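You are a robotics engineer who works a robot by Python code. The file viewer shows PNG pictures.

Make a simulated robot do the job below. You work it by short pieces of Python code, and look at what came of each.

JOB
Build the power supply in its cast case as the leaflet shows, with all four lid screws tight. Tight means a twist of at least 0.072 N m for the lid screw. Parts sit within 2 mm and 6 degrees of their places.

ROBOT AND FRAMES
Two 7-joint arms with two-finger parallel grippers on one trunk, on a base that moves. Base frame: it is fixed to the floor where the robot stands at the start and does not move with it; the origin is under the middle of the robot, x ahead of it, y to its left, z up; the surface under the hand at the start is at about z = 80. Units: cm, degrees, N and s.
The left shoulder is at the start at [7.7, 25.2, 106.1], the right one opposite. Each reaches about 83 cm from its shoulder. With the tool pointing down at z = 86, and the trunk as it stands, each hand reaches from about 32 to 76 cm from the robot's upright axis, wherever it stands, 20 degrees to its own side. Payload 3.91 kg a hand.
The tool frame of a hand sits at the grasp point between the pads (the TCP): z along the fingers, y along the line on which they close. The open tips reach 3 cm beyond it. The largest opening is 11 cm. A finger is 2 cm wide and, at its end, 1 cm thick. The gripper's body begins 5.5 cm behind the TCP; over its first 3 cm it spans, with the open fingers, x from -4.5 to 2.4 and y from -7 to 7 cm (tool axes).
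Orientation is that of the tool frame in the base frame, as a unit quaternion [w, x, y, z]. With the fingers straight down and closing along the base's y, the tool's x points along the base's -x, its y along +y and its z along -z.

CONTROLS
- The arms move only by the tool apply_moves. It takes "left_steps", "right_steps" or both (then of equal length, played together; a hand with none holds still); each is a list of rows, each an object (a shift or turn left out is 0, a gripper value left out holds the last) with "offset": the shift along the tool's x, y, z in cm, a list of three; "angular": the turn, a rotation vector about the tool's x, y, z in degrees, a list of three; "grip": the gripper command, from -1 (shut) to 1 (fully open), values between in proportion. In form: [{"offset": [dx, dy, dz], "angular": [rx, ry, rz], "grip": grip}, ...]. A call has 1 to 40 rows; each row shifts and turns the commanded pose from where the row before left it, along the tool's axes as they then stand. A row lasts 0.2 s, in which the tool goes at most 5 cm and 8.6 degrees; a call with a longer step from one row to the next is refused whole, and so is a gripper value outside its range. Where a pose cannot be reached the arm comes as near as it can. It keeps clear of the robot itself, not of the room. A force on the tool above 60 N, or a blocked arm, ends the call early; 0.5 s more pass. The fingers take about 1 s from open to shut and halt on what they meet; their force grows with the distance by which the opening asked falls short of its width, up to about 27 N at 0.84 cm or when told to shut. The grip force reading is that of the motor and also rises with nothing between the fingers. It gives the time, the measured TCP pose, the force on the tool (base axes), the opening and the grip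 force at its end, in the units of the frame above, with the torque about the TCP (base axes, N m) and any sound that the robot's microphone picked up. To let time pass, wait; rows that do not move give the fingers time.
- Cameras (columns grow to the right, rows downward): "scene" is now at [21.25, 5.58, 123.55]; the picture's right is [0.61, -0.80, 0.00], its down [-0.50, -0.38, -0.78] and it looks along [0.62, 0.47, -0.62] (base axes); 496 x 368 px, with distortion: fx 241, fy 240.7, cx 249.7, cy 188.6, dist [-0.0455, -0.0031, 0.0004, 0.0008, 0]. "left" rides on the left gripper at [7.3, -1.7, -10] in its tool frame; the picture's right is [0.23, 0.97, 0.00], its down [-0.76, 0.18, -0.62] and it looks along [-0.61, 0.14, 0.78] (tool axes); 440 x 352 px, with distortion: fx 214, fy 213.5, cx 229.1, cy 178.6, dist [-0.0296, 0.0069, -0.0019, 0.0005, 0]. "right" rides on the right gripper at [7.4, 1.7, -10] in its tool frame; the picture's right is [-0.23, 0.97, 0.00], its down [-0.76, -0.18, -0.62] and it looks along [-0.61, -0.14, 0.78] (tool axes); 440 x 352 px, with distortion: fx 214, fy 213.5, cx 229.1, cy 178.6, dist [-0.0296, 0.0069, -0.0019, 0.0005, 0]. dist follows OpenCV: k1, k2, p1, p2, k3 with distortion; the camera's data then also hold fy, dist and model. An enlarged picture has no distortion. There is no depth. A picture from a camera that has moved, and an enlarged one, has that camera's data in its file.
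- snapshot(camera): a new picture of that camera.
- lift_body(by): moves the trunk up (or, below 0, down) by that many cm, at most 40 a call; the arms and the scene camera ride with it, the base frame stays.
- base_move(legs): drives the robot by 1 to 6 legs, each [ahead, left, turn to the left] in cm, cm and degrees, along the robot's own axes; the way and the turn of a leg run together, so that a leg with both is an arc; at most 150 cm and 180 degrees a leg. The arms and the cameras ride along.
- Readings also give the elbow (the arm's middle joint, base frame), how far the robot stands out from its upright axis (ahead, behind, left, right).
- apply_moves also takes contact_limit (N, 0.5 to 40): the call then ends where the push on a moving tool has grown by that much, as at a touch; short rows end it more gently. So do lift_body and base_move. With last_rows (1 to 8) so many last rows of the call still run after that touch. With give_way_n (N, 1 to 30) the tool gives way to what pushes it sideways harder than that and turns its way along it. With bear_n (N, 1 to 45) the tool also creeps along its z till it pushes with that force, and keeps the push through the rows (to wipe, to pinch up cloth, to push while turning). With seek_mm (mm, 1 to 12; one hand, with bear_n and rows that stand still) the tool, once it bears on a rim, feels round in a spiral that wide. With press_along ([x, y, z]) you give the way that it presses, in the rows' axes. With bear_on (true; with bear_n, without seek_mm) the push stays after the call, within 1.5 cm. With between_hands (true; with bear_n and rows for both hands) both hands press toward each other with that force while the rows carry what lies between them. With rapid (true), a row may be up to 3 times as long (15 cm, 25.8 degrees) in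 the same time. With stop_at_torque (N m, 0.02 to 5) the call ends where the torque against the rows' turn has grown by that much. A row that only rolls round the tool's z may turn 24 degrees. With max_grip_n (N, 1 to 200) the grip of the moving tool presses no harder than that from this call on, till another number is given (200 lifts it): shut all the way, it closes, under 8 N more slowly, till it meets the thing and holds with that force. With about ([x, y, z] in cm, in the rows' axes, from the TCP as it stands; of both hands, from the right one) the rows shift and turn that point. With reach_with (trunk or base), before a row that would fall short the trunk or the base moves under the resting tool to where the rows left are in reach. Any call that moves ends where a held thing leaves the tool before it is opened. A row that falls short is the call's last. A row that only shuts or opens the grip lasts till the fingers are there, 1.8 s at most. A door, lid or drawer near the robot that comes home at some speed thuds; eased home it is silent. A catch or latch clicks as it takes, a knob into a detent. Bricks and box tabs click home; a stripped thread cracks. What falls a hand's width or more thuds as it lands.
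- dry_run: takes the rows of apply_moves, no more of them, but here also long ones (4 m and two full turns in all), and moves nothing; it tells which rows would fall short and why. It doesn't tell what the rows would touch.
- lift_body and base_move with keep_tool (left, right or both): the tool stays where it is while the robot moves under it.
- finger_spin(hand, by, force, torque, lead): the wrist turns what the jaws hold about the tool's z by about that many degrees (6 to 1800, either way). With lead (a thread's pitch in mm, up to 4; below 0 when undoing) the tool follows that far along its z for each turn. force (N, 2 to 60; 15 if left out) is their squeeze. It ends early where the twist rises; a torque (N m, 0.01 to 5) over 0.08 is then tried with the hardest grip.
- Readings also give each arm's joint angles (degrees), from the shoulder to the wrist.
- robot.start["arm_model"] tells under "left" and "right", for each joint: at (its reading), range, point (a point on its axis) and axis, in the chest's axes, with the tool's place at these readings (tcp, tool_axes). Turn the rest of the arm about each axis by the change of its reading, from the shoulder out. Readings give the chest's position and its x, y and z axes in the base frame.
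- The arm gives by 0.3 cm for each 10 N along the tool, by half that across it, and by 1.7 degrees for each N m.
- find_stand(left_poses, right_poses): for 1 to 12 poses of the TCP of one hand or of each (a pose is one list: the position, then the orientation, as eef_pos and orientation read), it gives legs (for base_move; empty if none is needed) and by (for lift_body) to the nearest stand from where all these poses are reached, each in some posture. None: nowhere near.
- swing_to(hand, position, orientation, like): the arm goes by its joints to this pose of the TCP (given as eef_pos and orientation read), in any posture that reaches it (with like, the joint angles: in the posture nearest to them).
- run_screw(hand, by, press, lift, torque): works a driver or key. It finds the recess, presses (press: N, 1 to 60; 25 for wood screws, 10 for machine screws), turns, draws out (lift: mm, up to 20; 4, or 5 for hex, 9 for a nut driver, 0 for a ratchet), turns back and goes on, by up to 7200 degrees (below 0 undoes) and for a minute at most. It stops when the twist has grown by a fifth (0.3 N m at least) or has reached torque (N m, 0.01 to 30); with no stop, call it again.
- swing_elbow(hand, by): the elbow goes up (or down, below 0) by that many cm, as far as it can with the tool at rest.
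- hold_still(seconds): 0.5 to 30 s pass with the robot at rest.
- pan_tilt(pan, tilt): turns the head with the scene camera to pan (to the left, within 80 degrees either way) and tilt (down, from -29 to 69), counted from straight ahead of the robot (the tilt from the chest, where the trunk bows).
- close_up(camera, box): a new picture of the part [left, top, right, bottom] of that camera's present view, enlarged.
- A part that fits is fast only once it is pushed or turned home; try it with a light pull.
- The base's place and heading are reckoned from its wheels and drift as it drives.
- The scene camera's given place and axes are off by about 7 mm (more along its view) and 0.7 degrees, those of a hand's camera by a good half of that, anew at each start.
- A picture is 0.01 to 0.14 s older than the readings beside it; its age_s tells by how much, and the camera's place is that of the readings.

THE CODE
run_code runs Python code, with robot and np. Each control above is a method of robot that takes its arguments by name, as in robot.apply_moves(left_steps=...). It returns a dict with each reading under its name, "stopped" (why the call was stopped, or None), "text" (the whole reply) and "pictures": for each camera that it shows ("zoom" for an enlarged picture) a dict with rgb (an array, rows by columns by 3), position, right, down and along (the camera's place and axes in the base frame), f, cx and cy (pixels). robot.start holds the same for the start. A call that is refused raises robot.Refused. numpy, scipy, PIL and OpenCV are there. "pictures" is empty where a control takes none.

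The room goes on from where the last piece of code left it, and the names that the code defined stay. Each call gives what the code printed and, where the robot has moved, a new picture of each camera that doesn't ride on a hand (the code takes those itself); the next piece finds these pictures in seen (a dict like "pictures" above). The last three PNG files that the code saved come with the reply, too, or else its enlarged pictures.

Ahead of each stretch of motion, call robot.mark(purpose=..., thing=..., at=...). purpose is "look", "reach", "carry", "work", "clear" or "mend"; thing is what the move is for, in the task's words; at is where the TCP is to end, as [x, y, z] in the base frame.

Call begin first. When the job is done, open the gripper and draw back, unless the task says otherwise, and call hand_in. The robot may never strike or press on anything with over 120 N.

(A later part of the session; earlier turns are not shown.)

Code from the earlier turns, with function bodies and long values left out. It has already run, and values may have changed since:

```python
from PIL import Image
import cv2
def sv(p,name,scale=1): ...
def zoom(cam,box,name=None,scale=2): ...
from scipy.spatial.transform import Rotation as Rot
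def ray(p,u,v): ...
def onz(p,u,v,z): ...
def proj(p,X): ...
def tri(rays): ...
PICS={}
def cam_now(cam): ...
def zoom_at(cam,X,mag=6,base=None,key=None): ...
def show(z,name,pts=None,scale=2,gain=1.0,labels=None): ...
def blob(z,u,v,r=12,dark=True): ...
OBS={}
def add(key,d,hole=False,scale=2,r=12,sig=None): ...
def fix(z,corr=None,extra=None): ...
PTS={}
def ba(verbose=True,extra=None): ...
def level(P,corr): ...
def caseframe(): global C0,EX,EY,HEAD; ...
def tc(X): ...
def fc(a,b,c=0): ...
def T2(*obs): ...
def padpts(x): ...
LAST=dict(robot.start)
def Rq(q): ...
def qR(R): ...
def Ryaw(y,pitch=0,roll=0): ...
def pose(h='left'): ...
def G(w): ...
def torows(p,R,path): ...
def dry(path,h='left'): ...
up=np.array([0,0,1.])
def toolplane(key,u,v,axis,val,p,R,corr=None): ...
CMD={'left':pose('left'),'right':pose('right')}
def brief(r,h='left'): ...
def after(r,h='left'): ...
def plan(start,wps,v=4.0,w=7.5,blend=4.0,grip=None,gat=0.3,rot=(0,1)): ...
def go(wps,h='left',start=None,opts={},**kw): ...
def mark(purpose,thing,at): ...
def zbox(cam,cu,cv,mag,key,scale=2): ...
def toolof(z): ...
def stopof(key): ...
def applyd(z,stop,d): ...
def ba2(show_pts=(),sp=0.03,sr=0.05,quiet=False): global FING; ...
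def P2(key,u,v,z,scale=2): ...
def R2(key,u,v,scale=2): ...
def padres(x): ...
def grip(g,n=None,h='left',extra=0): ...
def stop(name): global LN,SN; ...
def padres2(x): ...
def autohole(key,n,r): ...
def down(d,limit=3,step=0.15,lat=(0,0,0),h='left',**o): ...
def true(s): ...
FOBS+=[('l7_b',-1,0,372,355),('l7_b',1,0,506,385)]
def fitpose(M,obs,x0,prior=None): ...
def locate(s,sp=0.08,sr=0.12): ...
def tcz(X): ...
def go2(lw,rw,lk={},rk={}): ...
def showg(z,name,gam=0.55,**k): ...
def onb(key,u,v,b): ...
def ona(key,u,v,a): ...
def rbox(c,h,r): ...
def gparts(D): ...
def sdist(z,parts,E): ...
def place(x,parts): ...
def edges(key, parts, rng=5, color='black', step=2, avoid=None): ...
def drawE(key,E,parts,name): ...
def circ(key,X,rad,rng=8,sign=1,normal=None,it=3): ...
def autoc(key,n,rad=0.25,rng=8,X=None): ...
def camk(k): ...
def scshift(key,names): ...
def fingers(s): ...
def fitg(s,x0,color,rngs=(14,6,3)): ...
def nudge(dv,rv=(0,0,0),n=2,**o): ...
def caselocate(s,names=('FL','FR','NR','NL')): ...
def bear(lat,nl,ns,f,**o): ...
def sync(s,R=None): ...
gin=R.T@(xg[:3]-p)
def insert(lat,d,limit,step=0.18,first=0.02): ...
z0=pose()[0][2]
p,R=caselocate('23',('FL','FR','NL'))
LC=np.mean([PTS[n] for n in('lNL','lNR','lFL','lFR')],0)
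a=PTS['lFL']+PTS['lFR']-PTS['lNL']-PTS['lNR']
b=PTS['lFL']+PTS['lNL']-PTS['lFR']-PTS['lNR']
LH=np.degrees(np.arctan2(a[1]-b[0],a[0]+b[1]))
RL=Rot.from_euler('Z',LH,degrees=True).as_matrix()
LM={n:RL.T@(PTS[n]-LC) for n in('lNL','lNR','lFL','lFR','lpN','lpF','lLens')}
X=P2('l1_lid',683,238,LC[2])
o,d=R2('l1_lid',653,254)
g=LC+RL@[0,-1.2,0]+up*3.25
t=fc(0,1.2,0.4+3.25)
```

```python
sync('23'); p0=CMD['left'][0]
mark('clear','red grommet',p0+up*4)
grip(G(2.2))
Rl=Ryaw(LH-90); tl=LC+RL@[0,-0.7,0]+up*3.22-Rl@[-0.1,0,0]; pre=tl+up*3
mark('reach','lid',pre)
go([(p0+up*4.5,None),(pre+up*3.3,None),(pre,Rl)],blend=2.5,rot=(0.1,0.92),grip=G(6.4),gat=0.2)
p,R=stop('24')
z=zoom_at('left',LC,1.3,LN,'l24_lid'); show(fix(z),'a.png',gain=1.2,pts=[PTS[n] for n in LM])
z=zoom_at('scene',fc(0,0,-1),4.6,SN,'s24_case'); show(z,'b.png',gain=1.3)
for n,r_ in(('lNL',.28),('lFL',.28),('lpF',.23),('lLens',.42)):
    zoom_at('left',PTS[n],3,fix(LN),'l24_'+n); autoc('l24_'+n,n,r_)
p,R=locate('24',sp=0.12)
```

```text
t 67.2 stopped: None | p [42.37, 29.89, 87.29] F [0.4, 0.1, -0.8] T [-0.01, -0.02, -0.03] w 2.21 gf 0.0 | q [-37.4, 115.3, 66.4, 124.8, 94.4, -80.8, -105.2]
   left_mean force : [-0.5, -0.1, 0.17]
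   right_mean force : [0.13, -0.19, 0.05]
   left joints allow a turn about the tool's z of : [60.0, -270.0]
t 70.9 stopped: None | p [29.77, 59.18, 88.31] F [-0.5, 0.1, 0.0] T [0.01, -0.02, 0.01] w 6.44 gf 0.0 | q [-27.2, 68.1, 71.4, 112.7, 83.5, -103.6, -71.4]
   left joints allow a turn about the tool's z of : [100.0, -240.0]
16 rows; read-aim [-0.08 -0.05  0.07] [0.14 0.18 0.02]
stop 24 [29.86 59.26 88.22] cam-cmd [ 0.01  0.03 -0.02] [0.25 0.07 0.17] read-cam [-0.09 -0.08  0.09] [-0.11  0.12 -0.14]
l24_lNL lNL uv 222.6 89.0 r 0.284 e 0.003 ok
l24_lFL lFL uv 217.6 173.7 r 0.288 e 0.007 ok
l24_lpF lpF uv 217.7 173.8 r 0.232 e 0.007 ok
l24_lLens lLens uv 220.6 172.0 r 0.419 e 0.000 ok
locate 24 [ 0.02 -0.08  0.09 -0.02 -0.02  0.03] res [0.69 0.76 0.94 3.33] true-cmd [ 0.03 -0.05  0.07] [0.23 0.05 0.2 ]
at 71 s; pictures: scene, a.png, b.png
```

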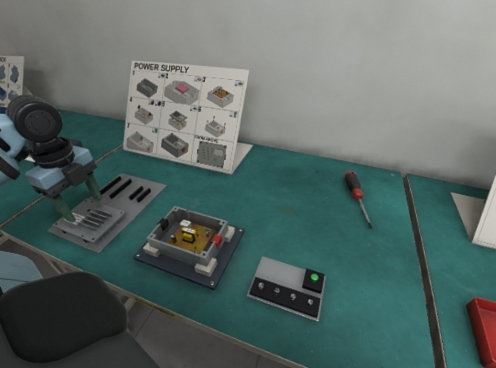

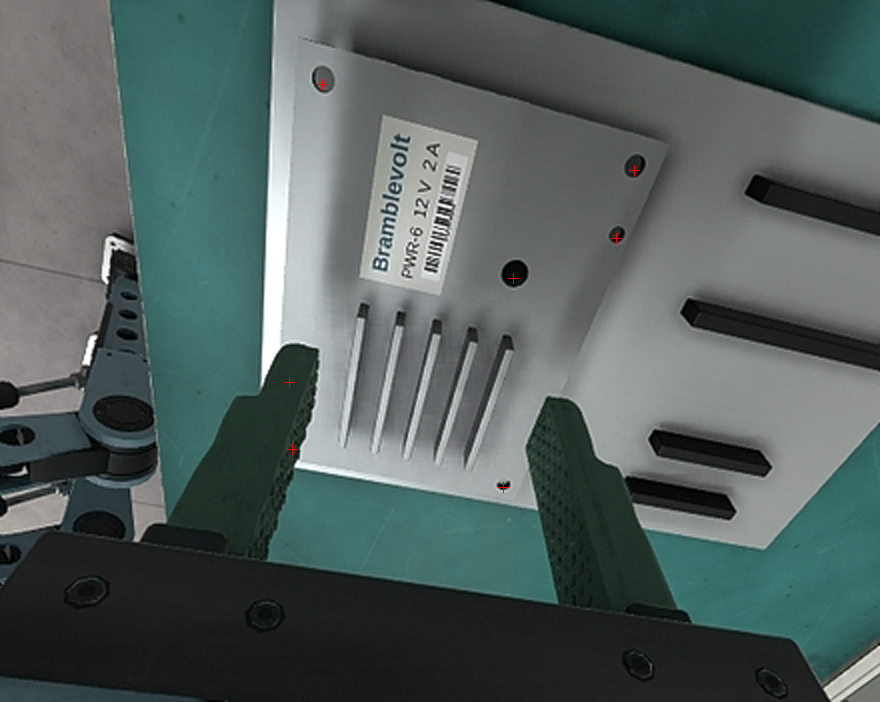

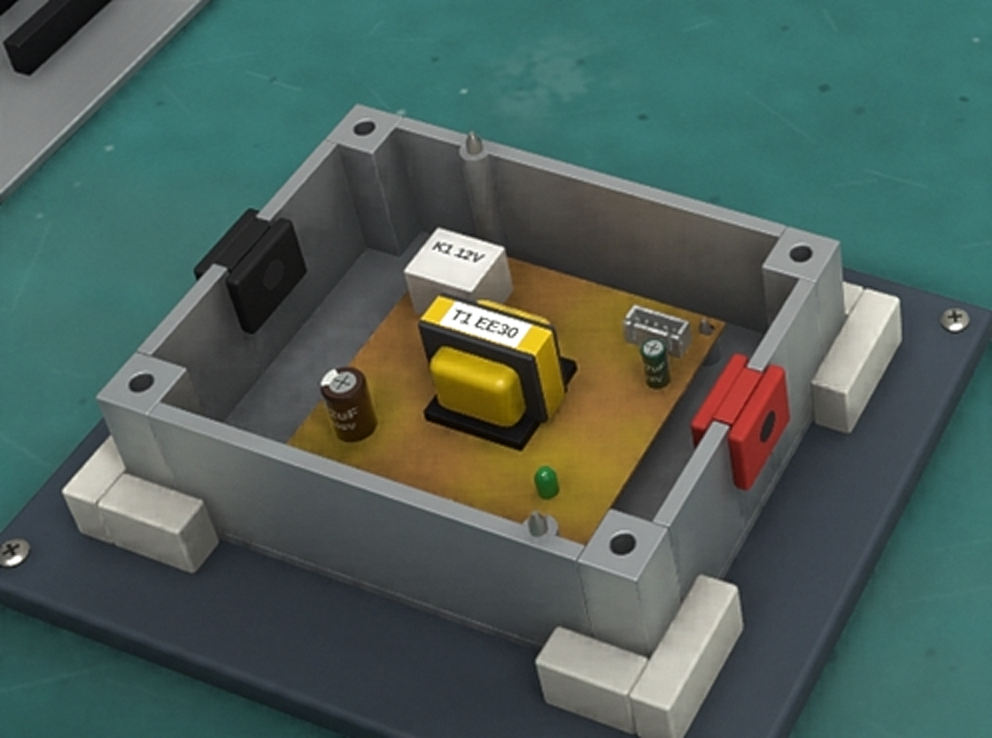

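```python
CN={}
for n in('NL','NR','FL','FR'):
    X,r_,e=circ('s24_case',PTS[n],0.27,3); CN[n]=X; print(n,tc(X)-tc(PTS[n]),r_,e)
sync('24')
mark('reach','lid',tl)
r=go([(tl,Rl)],v=1.3,rot=(0,0.7))
if not r['stopped'] and abs(r['left_ft_force'][2])<3:
    grip(-1,200)
    if 4.6<LAST['left_width']<5.2:
        Rc=Ryaw(HEAD+90); above=fc(0,0.7,0.38+3.22+2.6)-Rc@[-0.1,0,0]
        mark('carry','lid',above)
        go([(tl+up*8,None),(above+up*1.8,None),(above,Rc,180)],rot=(0.14,0.93),blend=3,w=8.2)
        p,R=stop('25'); sv(LN,'a.png',2)
        z=zoom_at('scene',fc(0,0,1),4.4,SN,'s25_lid'); show(fix(z),'b.png',gain=1.3)
```

```text
NL [-0.01 -0.01  0.  ] 0.26169092770765157 0.005286473147267184
NR [ 0.04 -0.01  0.  ] 0.2650554382870539 0.0034512561102802986
FL [-0.03  0.01  0.  ] 0.2588867569364395 0.009142916544399443
FR [0.03 0.03 0.  ] 0.25811104263823004 0.004460168930235403
t 72.2 stopped: None | p [29.87, 59.11, 85.2] F [-0.1, 0.5, 0.2] T [-0.02, 0.0, -0.01] w 6.44 gf 0.1 | q [-27.9, 67.2, 66.8, 112.6, 81.3, -98.7, -72.0]
   left joints allow a turn about the tool's z of : [100.0, -240.0]
5 rows; read-aim [ 0.02 -0.12 -0.04] [ 0.14  0.18 -0.14]
t 73.2 stopped: None | p [29.87, 59.11, 85.2] F [0.6, 0.4, 0.6] T [-0.02, -0.07, 0.05] w 5.05 gf 26.7 | q [-27.9, 67.1, 66.9, 112.6, 81.3, -98.7, -72.0]
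   left_mean force : [0.16, 0.36, 0.11]
   right_mean force : [0.13, -0.17, 0.27]
   left joints allow a turn about the tool's z of : [100.0, -240.0]
t 78.8 stopped: None | p [40.21, 36.5, 91.37] F [-0.7, 0.5, -1.2] T [-0.03, -0.01, 0.0] w 5.05 gf 26.9 | q [-32.1, 102.3, 69.9, 125.9, 97.3, -90.7, 153.8]
   left joints allow a turn about the tool's z of : [320.0, -10.0]
26 rows; read-aim [-0.06 -0.06 -0.05] [-0.23 -0.12 -0.28]
stop 25 [40.15 36.5  91.41] cam-cmd [-0.12 -0.06 -0.01] [-0.33 -0.18  0.01] read-cam [ 0.06  0.   -0.04] [ 0.1   0.07 -0.29]
at 79 s; pictures: scene, a.png, b.png
```

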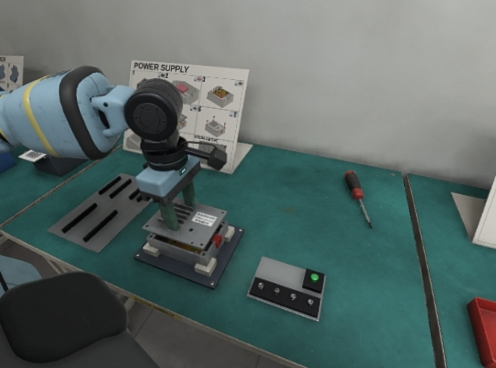

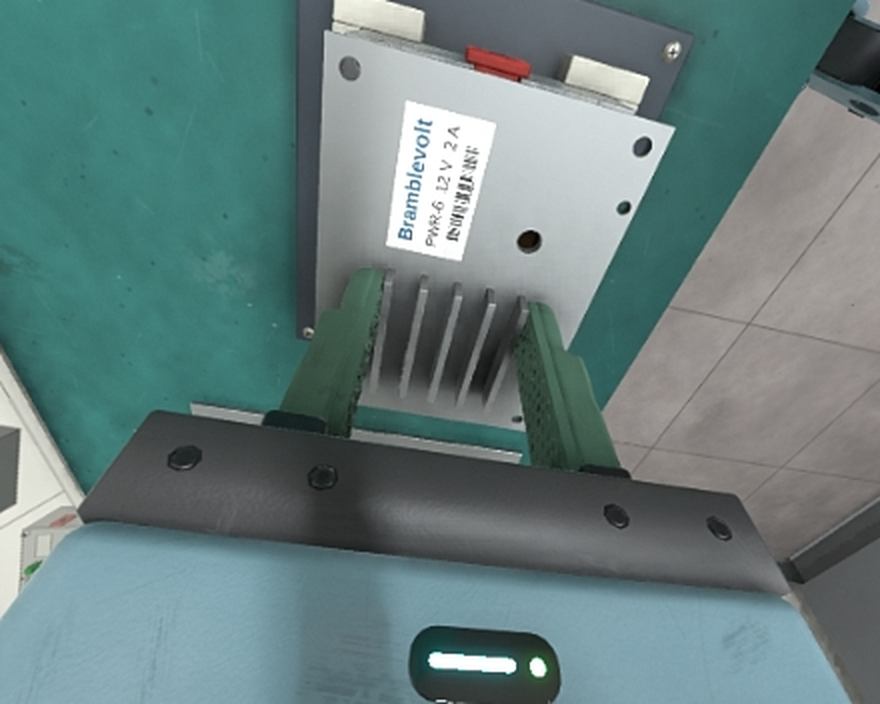

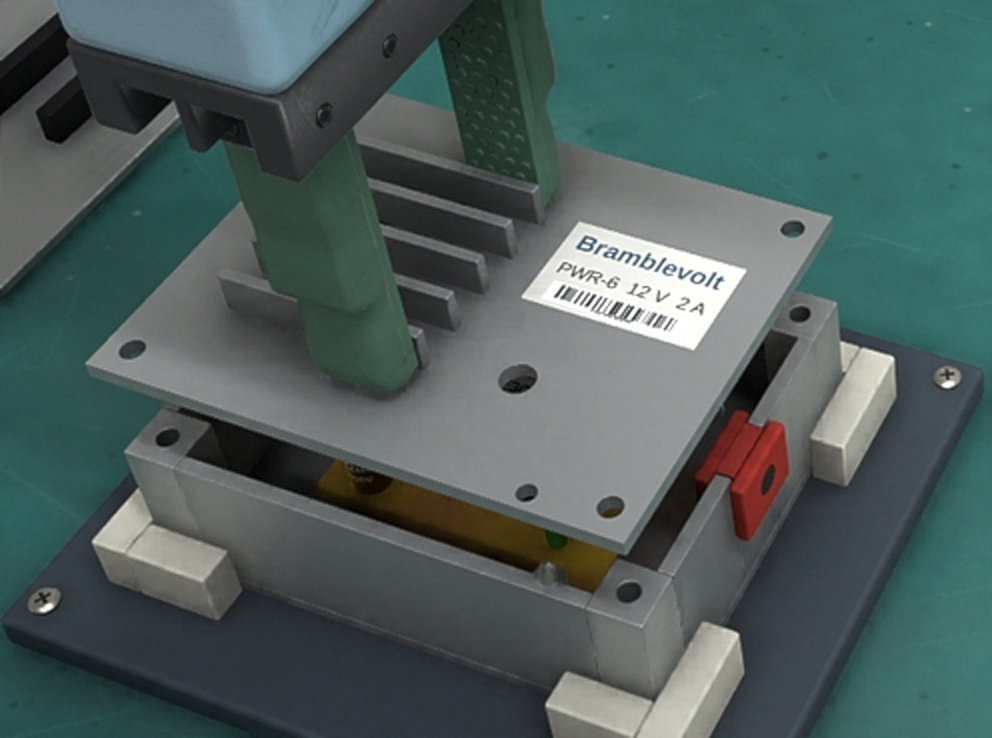

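```python
LM['lLens']=RL.T@(onz(camk('l24_lLens'),*OBS[('l24_lLens','lLens')][:2],LC[2])-LC); print(LM['lLens'])
RAD=dict(lNL=.285,lNR=.285,lFL=.285,lFR=.285,lpN=.23,lpF=.23,lLens=.42)
def lidobs(s,x,hand=('lNL','lFL','lpF','lLens'),sc=('lFR','lFL','lpF','lNL','lLens')):
    Rm=Rot.from_euler('ZYX',x[3:6],degrees=True).as_matrix(); ob=[]
    for cam,names in(('left',hand),('scene',sc)):
        for n in names:
            X=x[:3]+Rm@LM[n]; k='%s%s_%s'%(cam[0],s,n); zoom_at(cam,X,3 if cam=='left' else 6,fix(LN if cam=='left' else SN),k)
            Xn,r_,e=circ(k,X,RAD[n],8 if cam=='left' else 4)
            if e<0.012 and abs(r_/RAD[n]-1)<0.1: u,v=proj(camk(k),Xn)[0]; ob.append((k,n,(u+.5)*2-.5,(v+.5)*2-.5))
            else: print('skip',k,r_,e)
    return ob
z=zoom_at('left',PTS['jNR'],4,fix(LN),'l25_j1'); z2=zoom_at('left',PTS['jFL'],4,fix(LN),'l25_j2')
show(fix(z),'a.png',pts=[PTS['jNR']]); show(fix(z2),'b.png',pts=[PTS['jFL']])
x0=np.r_[p+R@[0.6,0,3.22],HEAD+180,0,0]
obL=lidobs('25',x0)
xl=fitpose(LM,[o for o in obL if o[0][0]=='s'],x0,prior=np.array([1,1,.2,1,.5,.5])); print('scene only',tc(xl[:3]),xl[3]-180-HEAD,xl[4:])
```

```text
[2.   2.38 0.  ]
res [0.13 0.02 0.26 0.09 0.26]
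scene only [-0.05 -0.    3.01] -0.052818097669895536 [-0.04  0.06]
at 79 s; pictures: a.png, b.png
```

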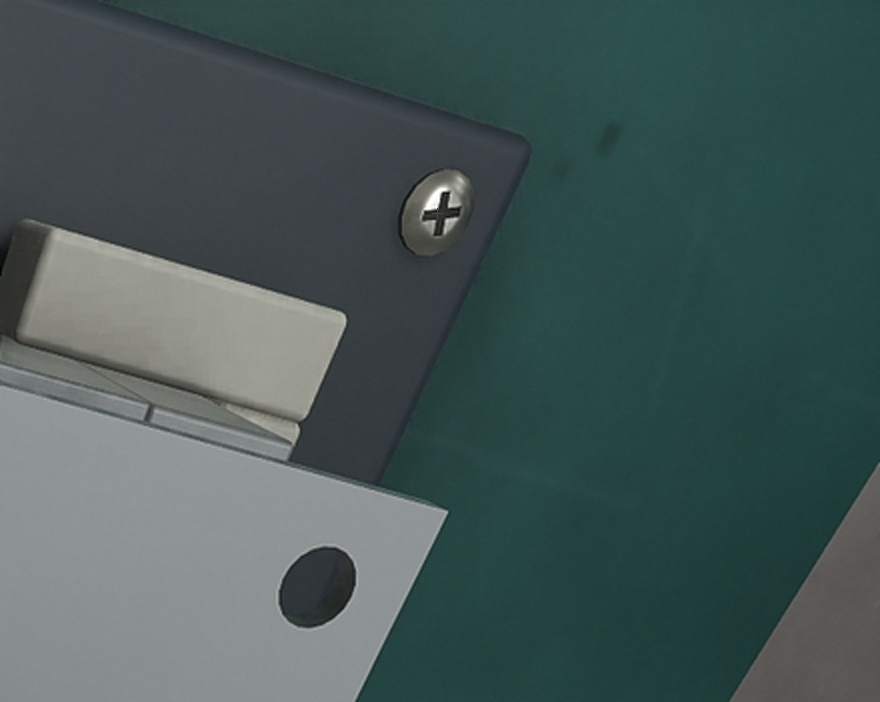

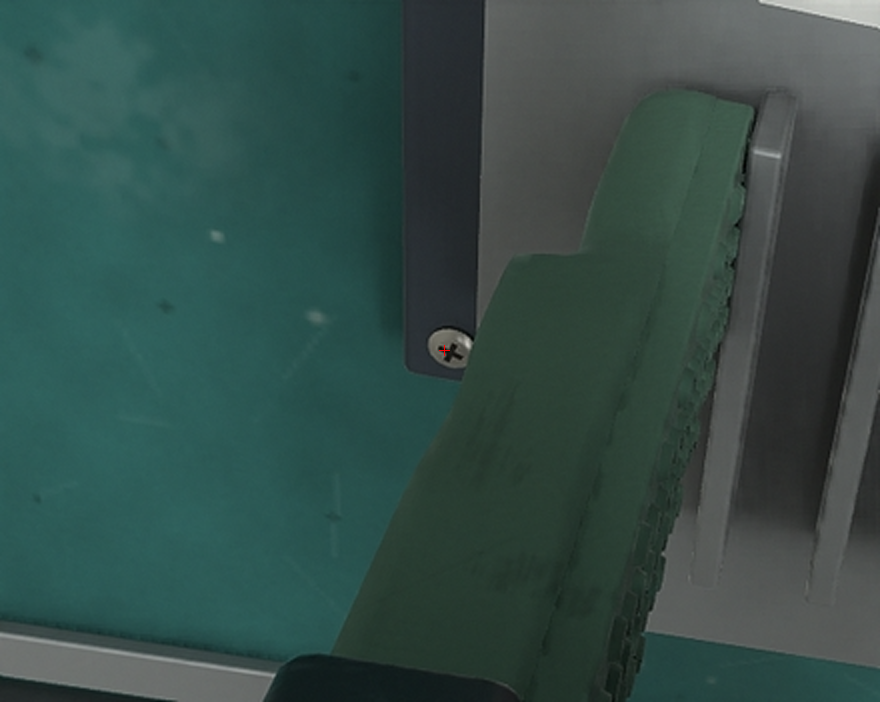

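```python
add('l25_j1',dict(jNR=(441,214)),sig=0.6); add('l25_j2',dict(jFL=(450,353)),sig=0.6)
p,R=locate('25',sp=0.1)
xl=fitpose(LM,obL,xl); print(tc(xl[:3]),xl[3]-180-HEAD,xl[4:]); lin=R.T@(xl[:3]-p); print('in tool',lin)
sync('25')
nudge(fc(0.01,0.005,1.15)-xl[:3],rv=(0,0,0.25-(xl[3]-180-HEAD)),n=4)
p,R=stop('26')
x0=np.r_[fc(0.01,0.005,1.15),HEAD+180.25,0,0]; obL=lidobs('26',x0)
xl=fitpose(LM,[o for o in obL if o[0][0]=='s'],x0,prior=np.array([1,1,.1,1,.3,.3])); print('scene only',tc(xl[:3]),xl[3]-180-HEAD,xl[4:])
z=zoom_at('left',fc(-5,-5.5,0),2.5,fix(LN),'l26_j1'); show(fix(z),'a.png',pts=[PTS['jNR'],PTS['pinN']],gain=1.3)
z=zoom_at('scene',fc(0,0,0),4.4,SN,'s26_lid'); show(fix(z),'b.png',gain=1.3)
```

```text
locate 25 [ 0.06  0.01  0.   -0.02 -0.01 -0.11] res [0.18 0.36] true-cmd [-0.06 -0.05 -0.01] [-0.35 -0.19 -0.1 ]
res [0.57 0.23 0.32 0.83 0.77 0.33 0.57 0.72 0.22]
[-0.05 -0.03  3.02] -0.1730728051383288 [-0.04  0.13]
in tool [ 0.58 -0.02  3.18]
t 79.9 stopped: None | p [40.25, 36.63, 89.46] F [-0.4, -0.3, -2.1] T [-0.01, -0.01, 0.03] w 5.05 gf 27.5 | q [-33.7, 102.3, 67.9, 126.0, 95.1, -88.2, 154.2]
   left joints allow a turn about the tool's z of : [320.0, -10.0]
stop 26 [40.1  36.49 89.44] cam-cmd [-0.15 -0.07 -0.1 ] [-0.19  0.09 -0.  ] read-cam [0.15 0.14 0.02] [0.17 0.14 0.02]
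res [0.27 0.28 0.19 0.22 0.53]
scene only [0.02 0.03 1.13] 0.33762301168974673 [-0.05  0.07]
at 80 s; pictures: scene, a.png, b.png
```

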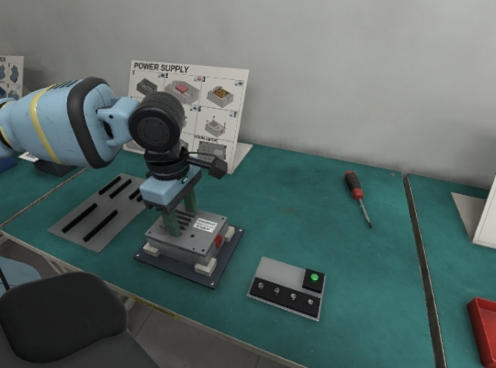

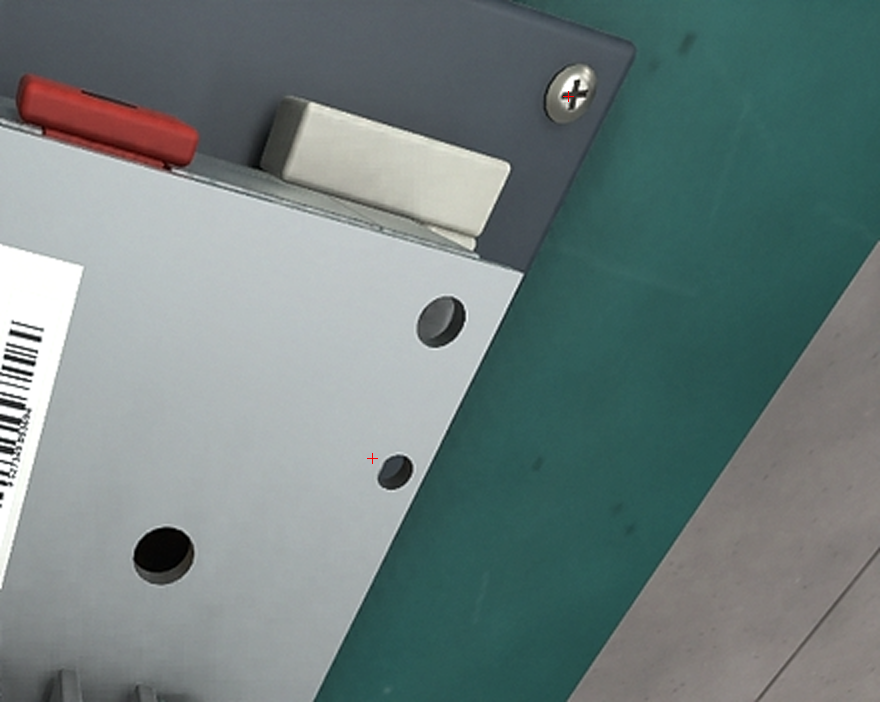

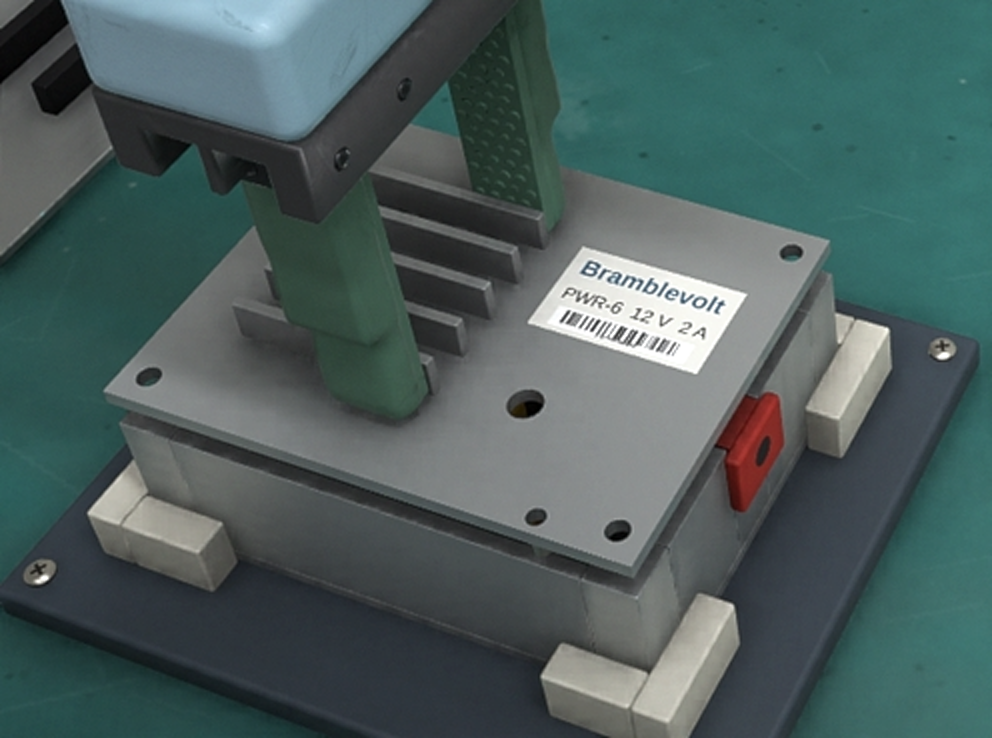

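```python
r=down(1.3,10,0.13)
p,R=stop('27')
x0=np.r_[fc(0.01,0.005,1.13)+up*(pose()[0][2]-89.46),HEAD+180.25,0,0]; obL=lidobs('27',x0)
xl=fitpose(LM,[o for o in obL if o[0][0]=='s'],x0,prior=np.array([1,1,.1,1,.3,.3])); print('scene only',tc(xl[:3]),xl[3]-180-HEAD,xl[4:])
z=zoom_at('left',fc(-5,-5.5,0),2.5,fix(LN),'l27_j1'); show(fix(z),'a.png',gain=1.3)
z=zoom_at('scene',fc(0,0,0),4.4,SN,'s27_lid'); show(fix(z),'b.png',gain=1.3)
```

```text
t 82.5 stopped: stopped in row 10 (left hand): the force on the tool changed by as much as was asked; the commanded pose now lies on the row's line, as far along as the tool got | p [40.26, 36.64, 88.91] F [-1.8, -0.1, 0.5] T [0.1, -0.01, 0.02] w 5.05 gf 26.8 | q [-34.0, 102.3, 67.0, 125.9, 94.2, -87.1, 154.1]
   left joints allow a turn about the tool's z of : [320.0, -10.0]
   stopped in row 10 (left hand) : the force on the tool changed by as much as was asked; the commanded pose now lies on the row's line, as far along as the tool got
stop 27 [40.26 36.73 88.84] cam-cmd [ 0.    0.17 -0.07] [0.   0.07 0.  ] read-cam [ 0.   -0.09  0.07] [ 0.08  0.1  -0.08]
res [0.47 0.37 0.07 0.59 0.36]
scene only [ 0.01 -0.01  0.49] 0.26158010353231376 [-0.03  0.07]
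at 83 s; pictures: scene, a.png, b.png
```

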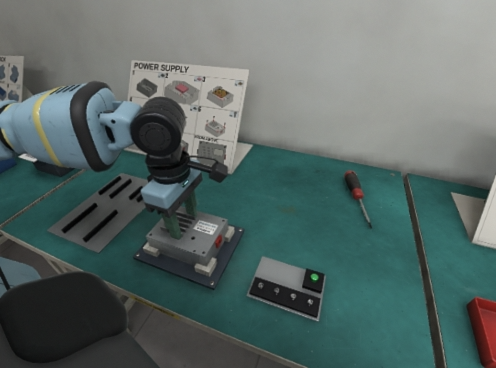

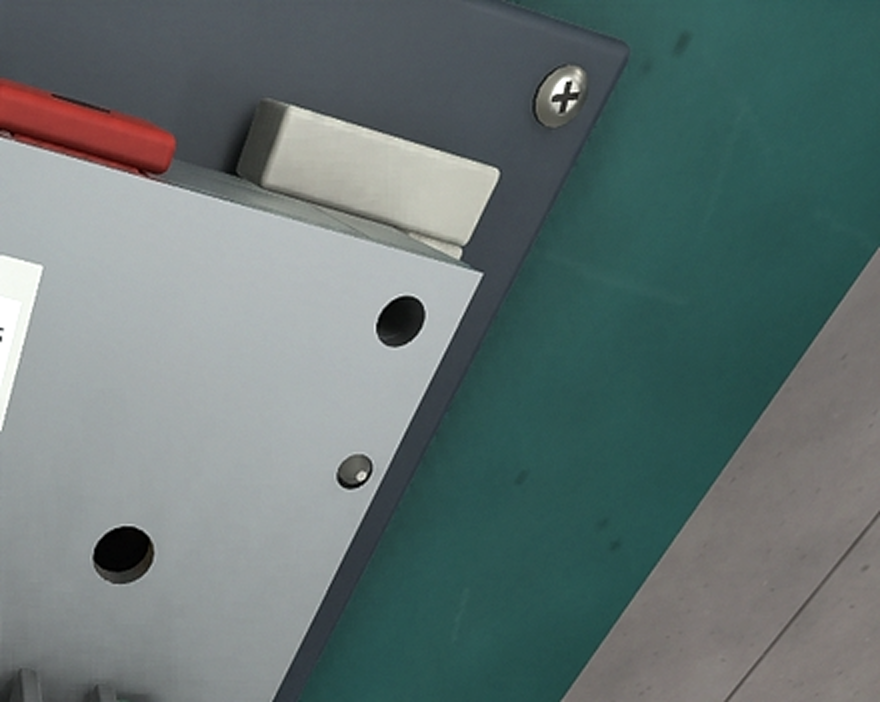

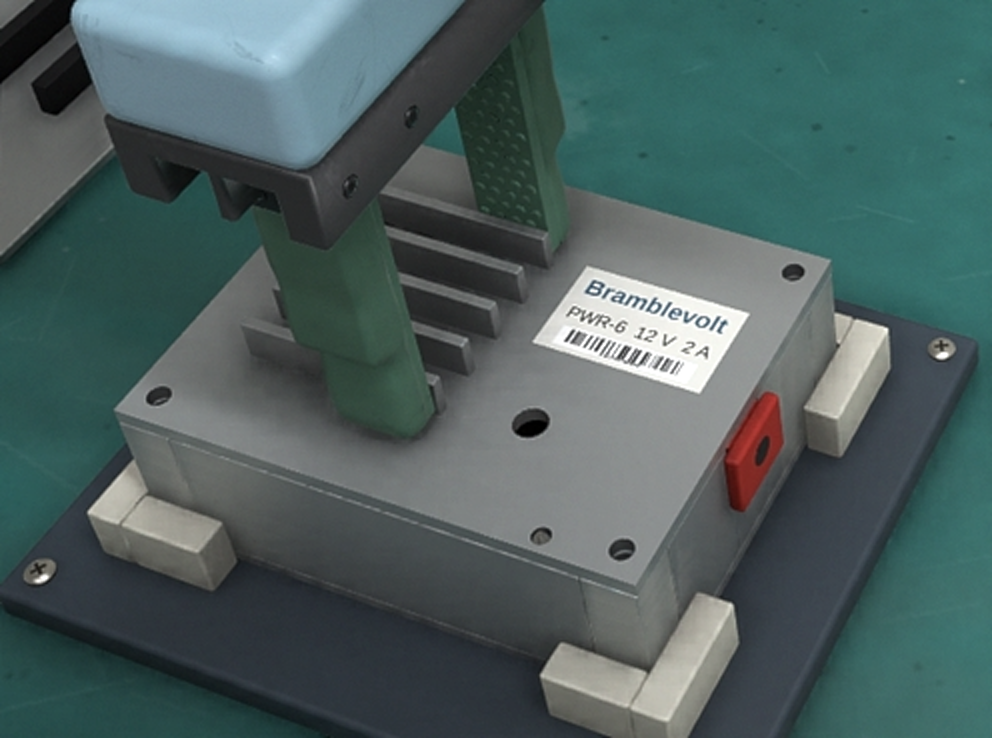

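```python
Rs=Ryaw(HEAD+42)
for n in('s1','s4','lens'):
    dry([(CMD['left'][0]+up*4,CMD['left'][1]),(PTS[n]+up*10,Rs),(PTS[n]+up*2.7,Rs)])
CMD['left']=(np.r_[CMD['left'][0][:2],88.85],CMD['left'][1]); p0=CMD['left'][0]
mark('clear','lid',p0+up*3)
grip(G(6.0))
ts=PTS['s1']+up*2.68-Rs@[-0.05,0,0]; pre=ts+up*2
mark('reach','lid screw',pre)
go([(p0+up*3.5,None),(pre+up*5,None),(pre,Rs)],blend=2.2,rot=(0.12,0.9),grip=G(1.9),gat=0.3)
p,R=stop('28'); sv(LN,'a.png',2)
z=zoom_at('left',PTS['s1'],5,fix(LN),'l28_s'); showg(fix(z),'b.png',0.75,pts=[PTS['s1']])
z=zoom_at('scene',fc(0,0,0),4.6,SN,'s28_lid'); show(fix(z),'c.png',gain=1.3)
```

```text
every row is in reach
left hand would fall short: row 2, 3 (row 2: joint 2 at its end (1 is at the shoulder); short by 1.6 cm and 3.0 degrees; another posture of the arm reaches the last pose; with reach_with the robot looks for a place from which the rows are in reach)
left hand would fall short: row 2, 3 (row 2: joint 2 at its end (1 is at the shoulder); short by 1.5 cm and 3.0 degrees; another posture of the arm reaches the last pose; with reach_with the robot looks for a place from which the rows are in reach)
t 83.1 stopped: None | p [40.25, 36.64, 88.91] F [-0.5, 1.0, -0.6] T [-0.02, -0.02, 0.01] w 5.96 gf 0.1 | q [-34.0, 102.3, 67.0, 126.0, 94.2, -87.1, 154.1]
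   left_mean force : [-0.28, -0.19, 0.08]
   right_mean force : [0.19, -0.22, 0.12]
   left joints allow a turn about the tool's z of : [320.0, -10.0]
t 85.6 stopped: None | p [41.11, 18.02, 86.3] F [0.0, 0.9, 0.2] T [0.0, 0.01, 0.0] w 1.93 gf 0.1 | q [-42.2, 134.9, 70.8, 126.4, 94.5, -77.4, 137.7]
   left joints allow a turn about the tool's z of : [310.0, -30.0]
10 rows; read-aim [-0.02  0.03 -0.29] [0.29 0.42 0.02]
stop 28 [41.13 17.9  86.45] cam-cmd [-0.01 -0.09 -0.14] [0.21 0.34 0.23] read-cam [-0.02  0.12 -0.15] [ 0.07  0.09 -0.21]
at 86 s; pictures: scene, a.png, b.png, c.png
```

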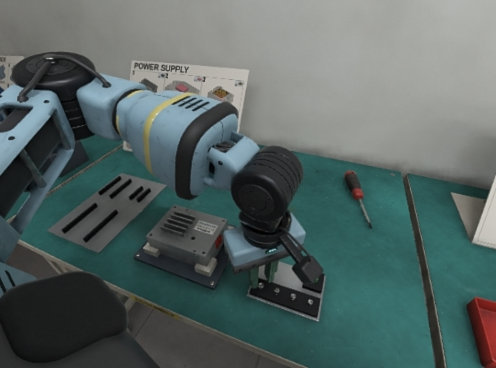

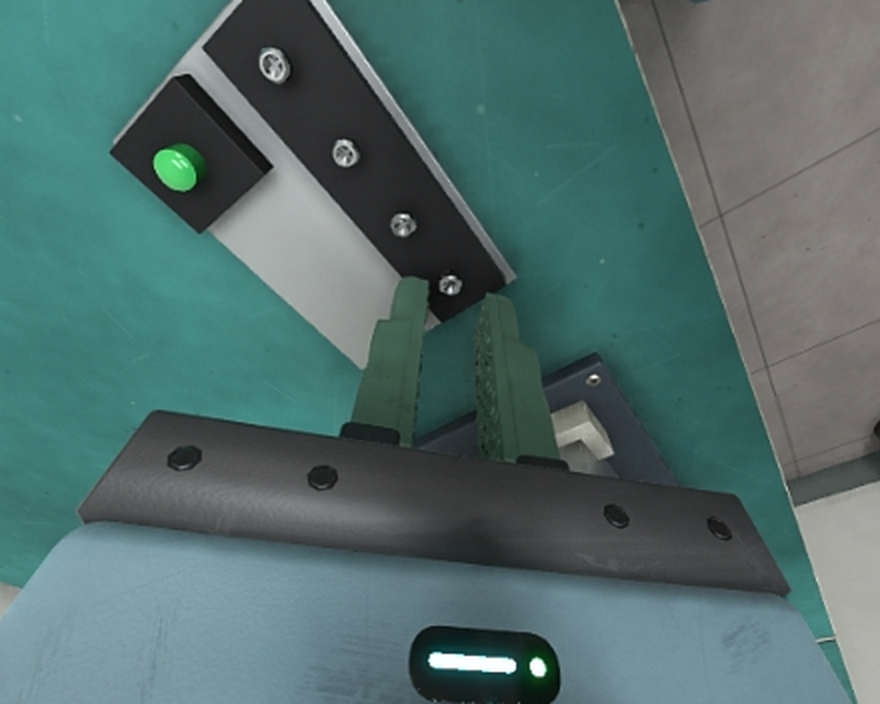

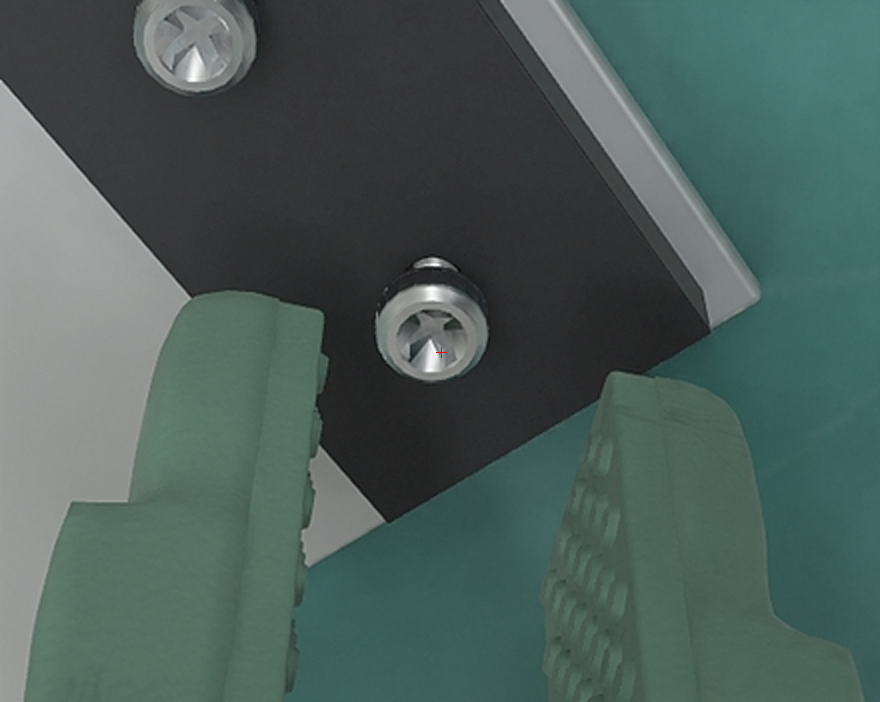

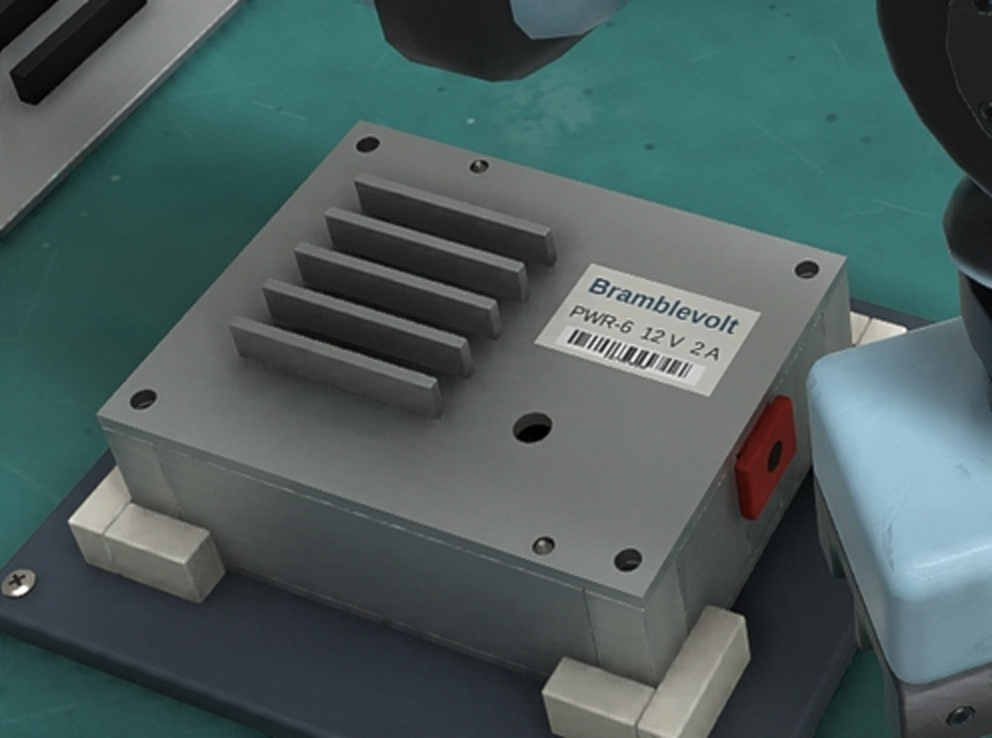

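```python
z=zbox('left',300,110,3.5,'l28_a'); showg(fix(z),'a.png',0.75,pts=[PTS[n] for n in('s3','s4','bkFR','lbNL')])
z=zbox('left',185,160,4,'l28_b'); showg(fix(z),'b.png',0.75,pts=[PTS[n] for n in('lens','lbNL','lbFL','lbFR','lbNR')])
q=dict(PICS['l7_box']); im=(255*(q['rgb']/255.)**0.6).astype(np.uint8)[220:330,85:395]; Image.fromarray(cv2.resize(im,None,fx=4,fy=4,interpolation=cv2.INTER_CUBIC)).save('c.png')
x0=np.r_[fc(0.01,0.0,0.4),HEAD+180.25,0,0]; obL=lidobs('28',x0,hand=(),sc=('lFR','lFL','lNR','lNL','lLens'))
xl=fitpose(LM,obL,x0,prior=np.array([1,1,1,1,.02,.02])); print('lid',tc(xl[:3]),xl[3]-180-HEAD,xl[4:])
xl=fitpose(LM,obL,x0,prior=np.array([1,1,.002,1,.02,.02])); print('lid',tc(xl[:3]),xl[3]-180-HEAD,xl[4:])
```

```text
res [0.19 0.26 0.42 0.22 0.31]
lid [0.08 0.03 0.35] 0.33016956374294537 [-0.  0.]
res [0.3  0.39 0.62 0.11 0.29]
lid [ 0.05 -0.    0.4 ] 0.319594229780197 [-0.  0.]
at 86 s; pictures: a.png, b.png, c.png
```

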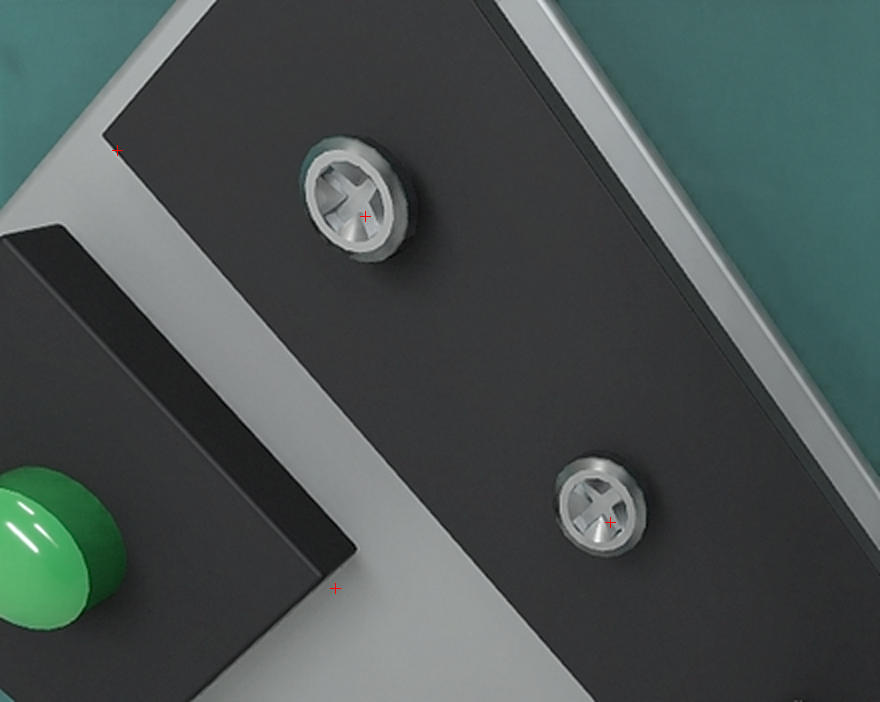

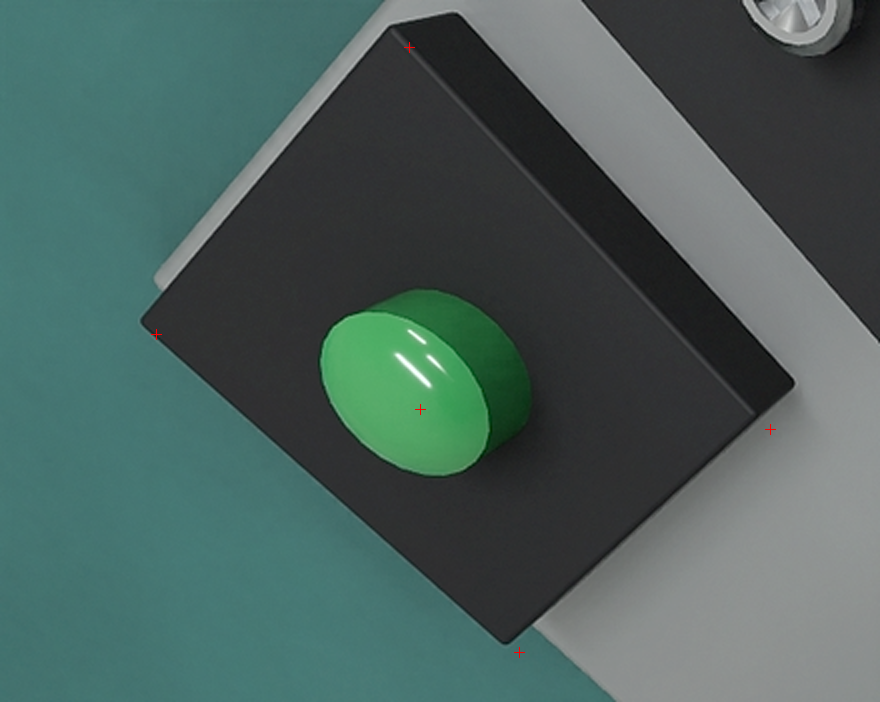

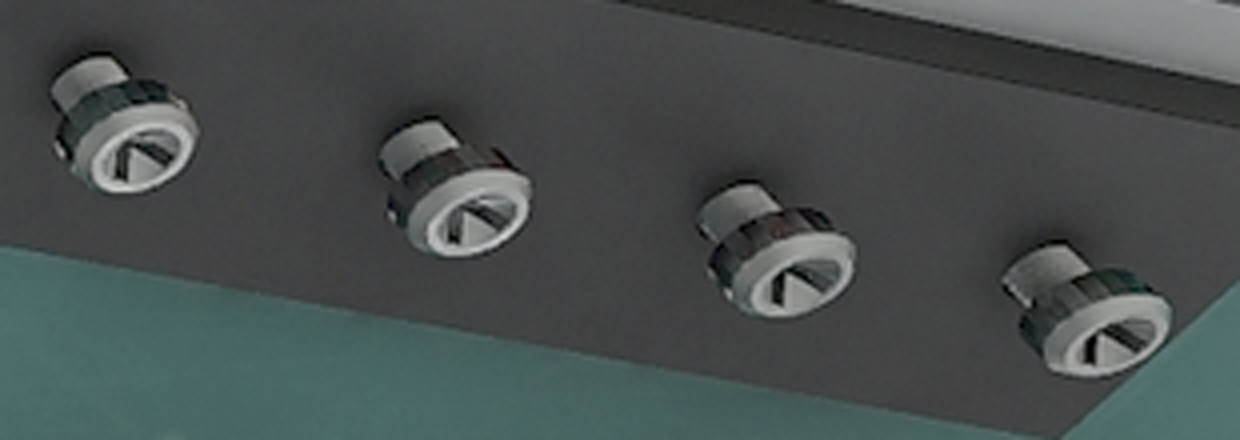

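```python
add('l28_s',dict(s1=(430,342),bkNL=(710,330),bkFL=(388,523)),sig=0.8)
add('l28_a',dict(s4=(349,202),s3=(597,511),bkFR=(102,135),lbNL=(322,576)),sig=0.7)
add('l28_s',dict(s2=(191,48)),sig=0.8)
add('l28_b',dict(lbNR=(390,27),lbFR=(140,321),lbFL=(507,645)),sig=1.2)
FOBS+=[('l28_s',-1,0,325,310),('l28_s',1,0,609,370)]
OBS.pop(('l17_g','lbNL'))
keep=dict(OBS); OBS={k:v for k,v in OBS.items() if stopof(k[0]) not in ('12','13','14','15','16','19','20','21','22','23','11','18','9')}
ba2(['s1','s2','s3','s4','lens'],quiet=True,sp=0.08,sr=0.12)
print('true-cmd',true('28')[0]-CMD['left'][0])
def ring(c,r,n=24): a=np.linspace(0,2*np.pi,n,endpoint=False); return np.array(c)+r*np.stack([np.cos(a),np.sin(a),0*a],1)
def drawR(key,rings,name,crop=None,sc=4,gam=0.6):
    z=camk(key); im=cv2.resize((255*(z['rgb']/255.)**gam).astype(np.uint8),None,fx=sc,fy=sc,interpolation=cv2.INTER_CUBIC)
    for P in rings:
        for u,v in proj(z,P): cv2.circle(im,(int(round((u+.5)*sc-.5)),int(round((v+.5)*sc-.5))),1,(255,0,0),-1)
    if crop:
        u,v=(proj(z,np.concatenate(rings).mean(0))[0]*sc).astype(int); im=im[max(0,v-crop):v+crop,max(0,u-crop):u+crop]
    if name: Image.fromarray(im).save(name)
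    return im
def screwR(X): return [ring(X,0.35),ring(X-up*0.09,0.44),ring(X-up*0.37,0.44),ring(np.r_[X[:2],81.07],0.25)]
drawR('l7_box',screwR(PTS['s3']),'a.png',300,10); drawR('l28_s',screwR(PTS['s1']),'b.png',300,6); drawR('l0_box',screwR(PTS['s4']),'c.png',300,10)
```

```text
scene [-0.01 -0.02  1.06 -0.7   0.13 -0.24] sd [0.07 0.09 0.1  0.06 0.08 0.06]
left [ 0.19 -0.45 -0.94 -0.27  0.07 -0.01] sd [0.02 0.06 0.08 0.07 0.07 0.07]
right [ 0.16 -0.07 -0.15  0.26  0.07  0.06] sd [0.12 0.14 0.13 0.18 0.16 0.1 ]
stop 0 [0.02 0.03 0.01 0.09 0.04 0.04]
stop 1 [-0.   -0.01 -0.06 -0.06  0.02 -0.05]
stop 10 [ 0.03  0.02 -0.01  0.04 -0.01  0.01]
stop 17 [-0.03  0.    0.03 -0.02 -0.01 -0.01]
stop 24 [ 0.01 -0.05  0.05  0.   -0.01  0.01]
stop 25 [ 0.07 -0.04 -0.01 -0.03 -0.02 -0.07]
stop 28 [-0.04  0.06 -0.03 -0.   -0.04 -0.05]
stop 3 [-0.06  0.03 -0.04 -0.11  0.04  0.08]
stop 4 [-0.01 -0.07 -0.04  0.01 -0.03  0.01]
stop 6 [-0.03  0.08  0.12  0.02 -0.02  0.02]
stop 7 [ 0.05  0.02 -0.05 -0.02  0.08  0.02]
stop 8 [-0.01 -0.12  0.05  0.02  0.02 -0.01]
fing [ 0.86 -1.1   2.98  0.09] [0.03 0.04 0.09 0.01] cost 69.40598188022666
finger res [0.53 0.63 1.72 0.74 1.18 0.84 0.32 0.55 0.42 0.72 0.11 0.11 0.33 0.54 0.43 0.92 0.9  0.58]
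l0_box rms 1.17 [('s1', 2.1), ('s2', 2.0)]
r0_box rms 0.88 [('bkNL', 2.1)]
s1 [41.19 17.99 81.89] [0.04 0.04 0.1 ]
s2 [42.05 15.13 81.89] [0.04 0.04 0.1 ]
s3 [42.9  12.25 81.89] [0.04 0.05 0.1 ]
s4 [43.76  9.39 81.89] [0.04 0.05 0.1 ]
lens [48.29 10.86 82.25] [0.05 0.05 0.1 ]
C0 [40.45 35.96 85.2 ] head 16.72 dims 8.581 11.961
true-cmd [-0.04 -0.03 -0.17]
at 86 s; pictures: a.png, b.png, c.png
```

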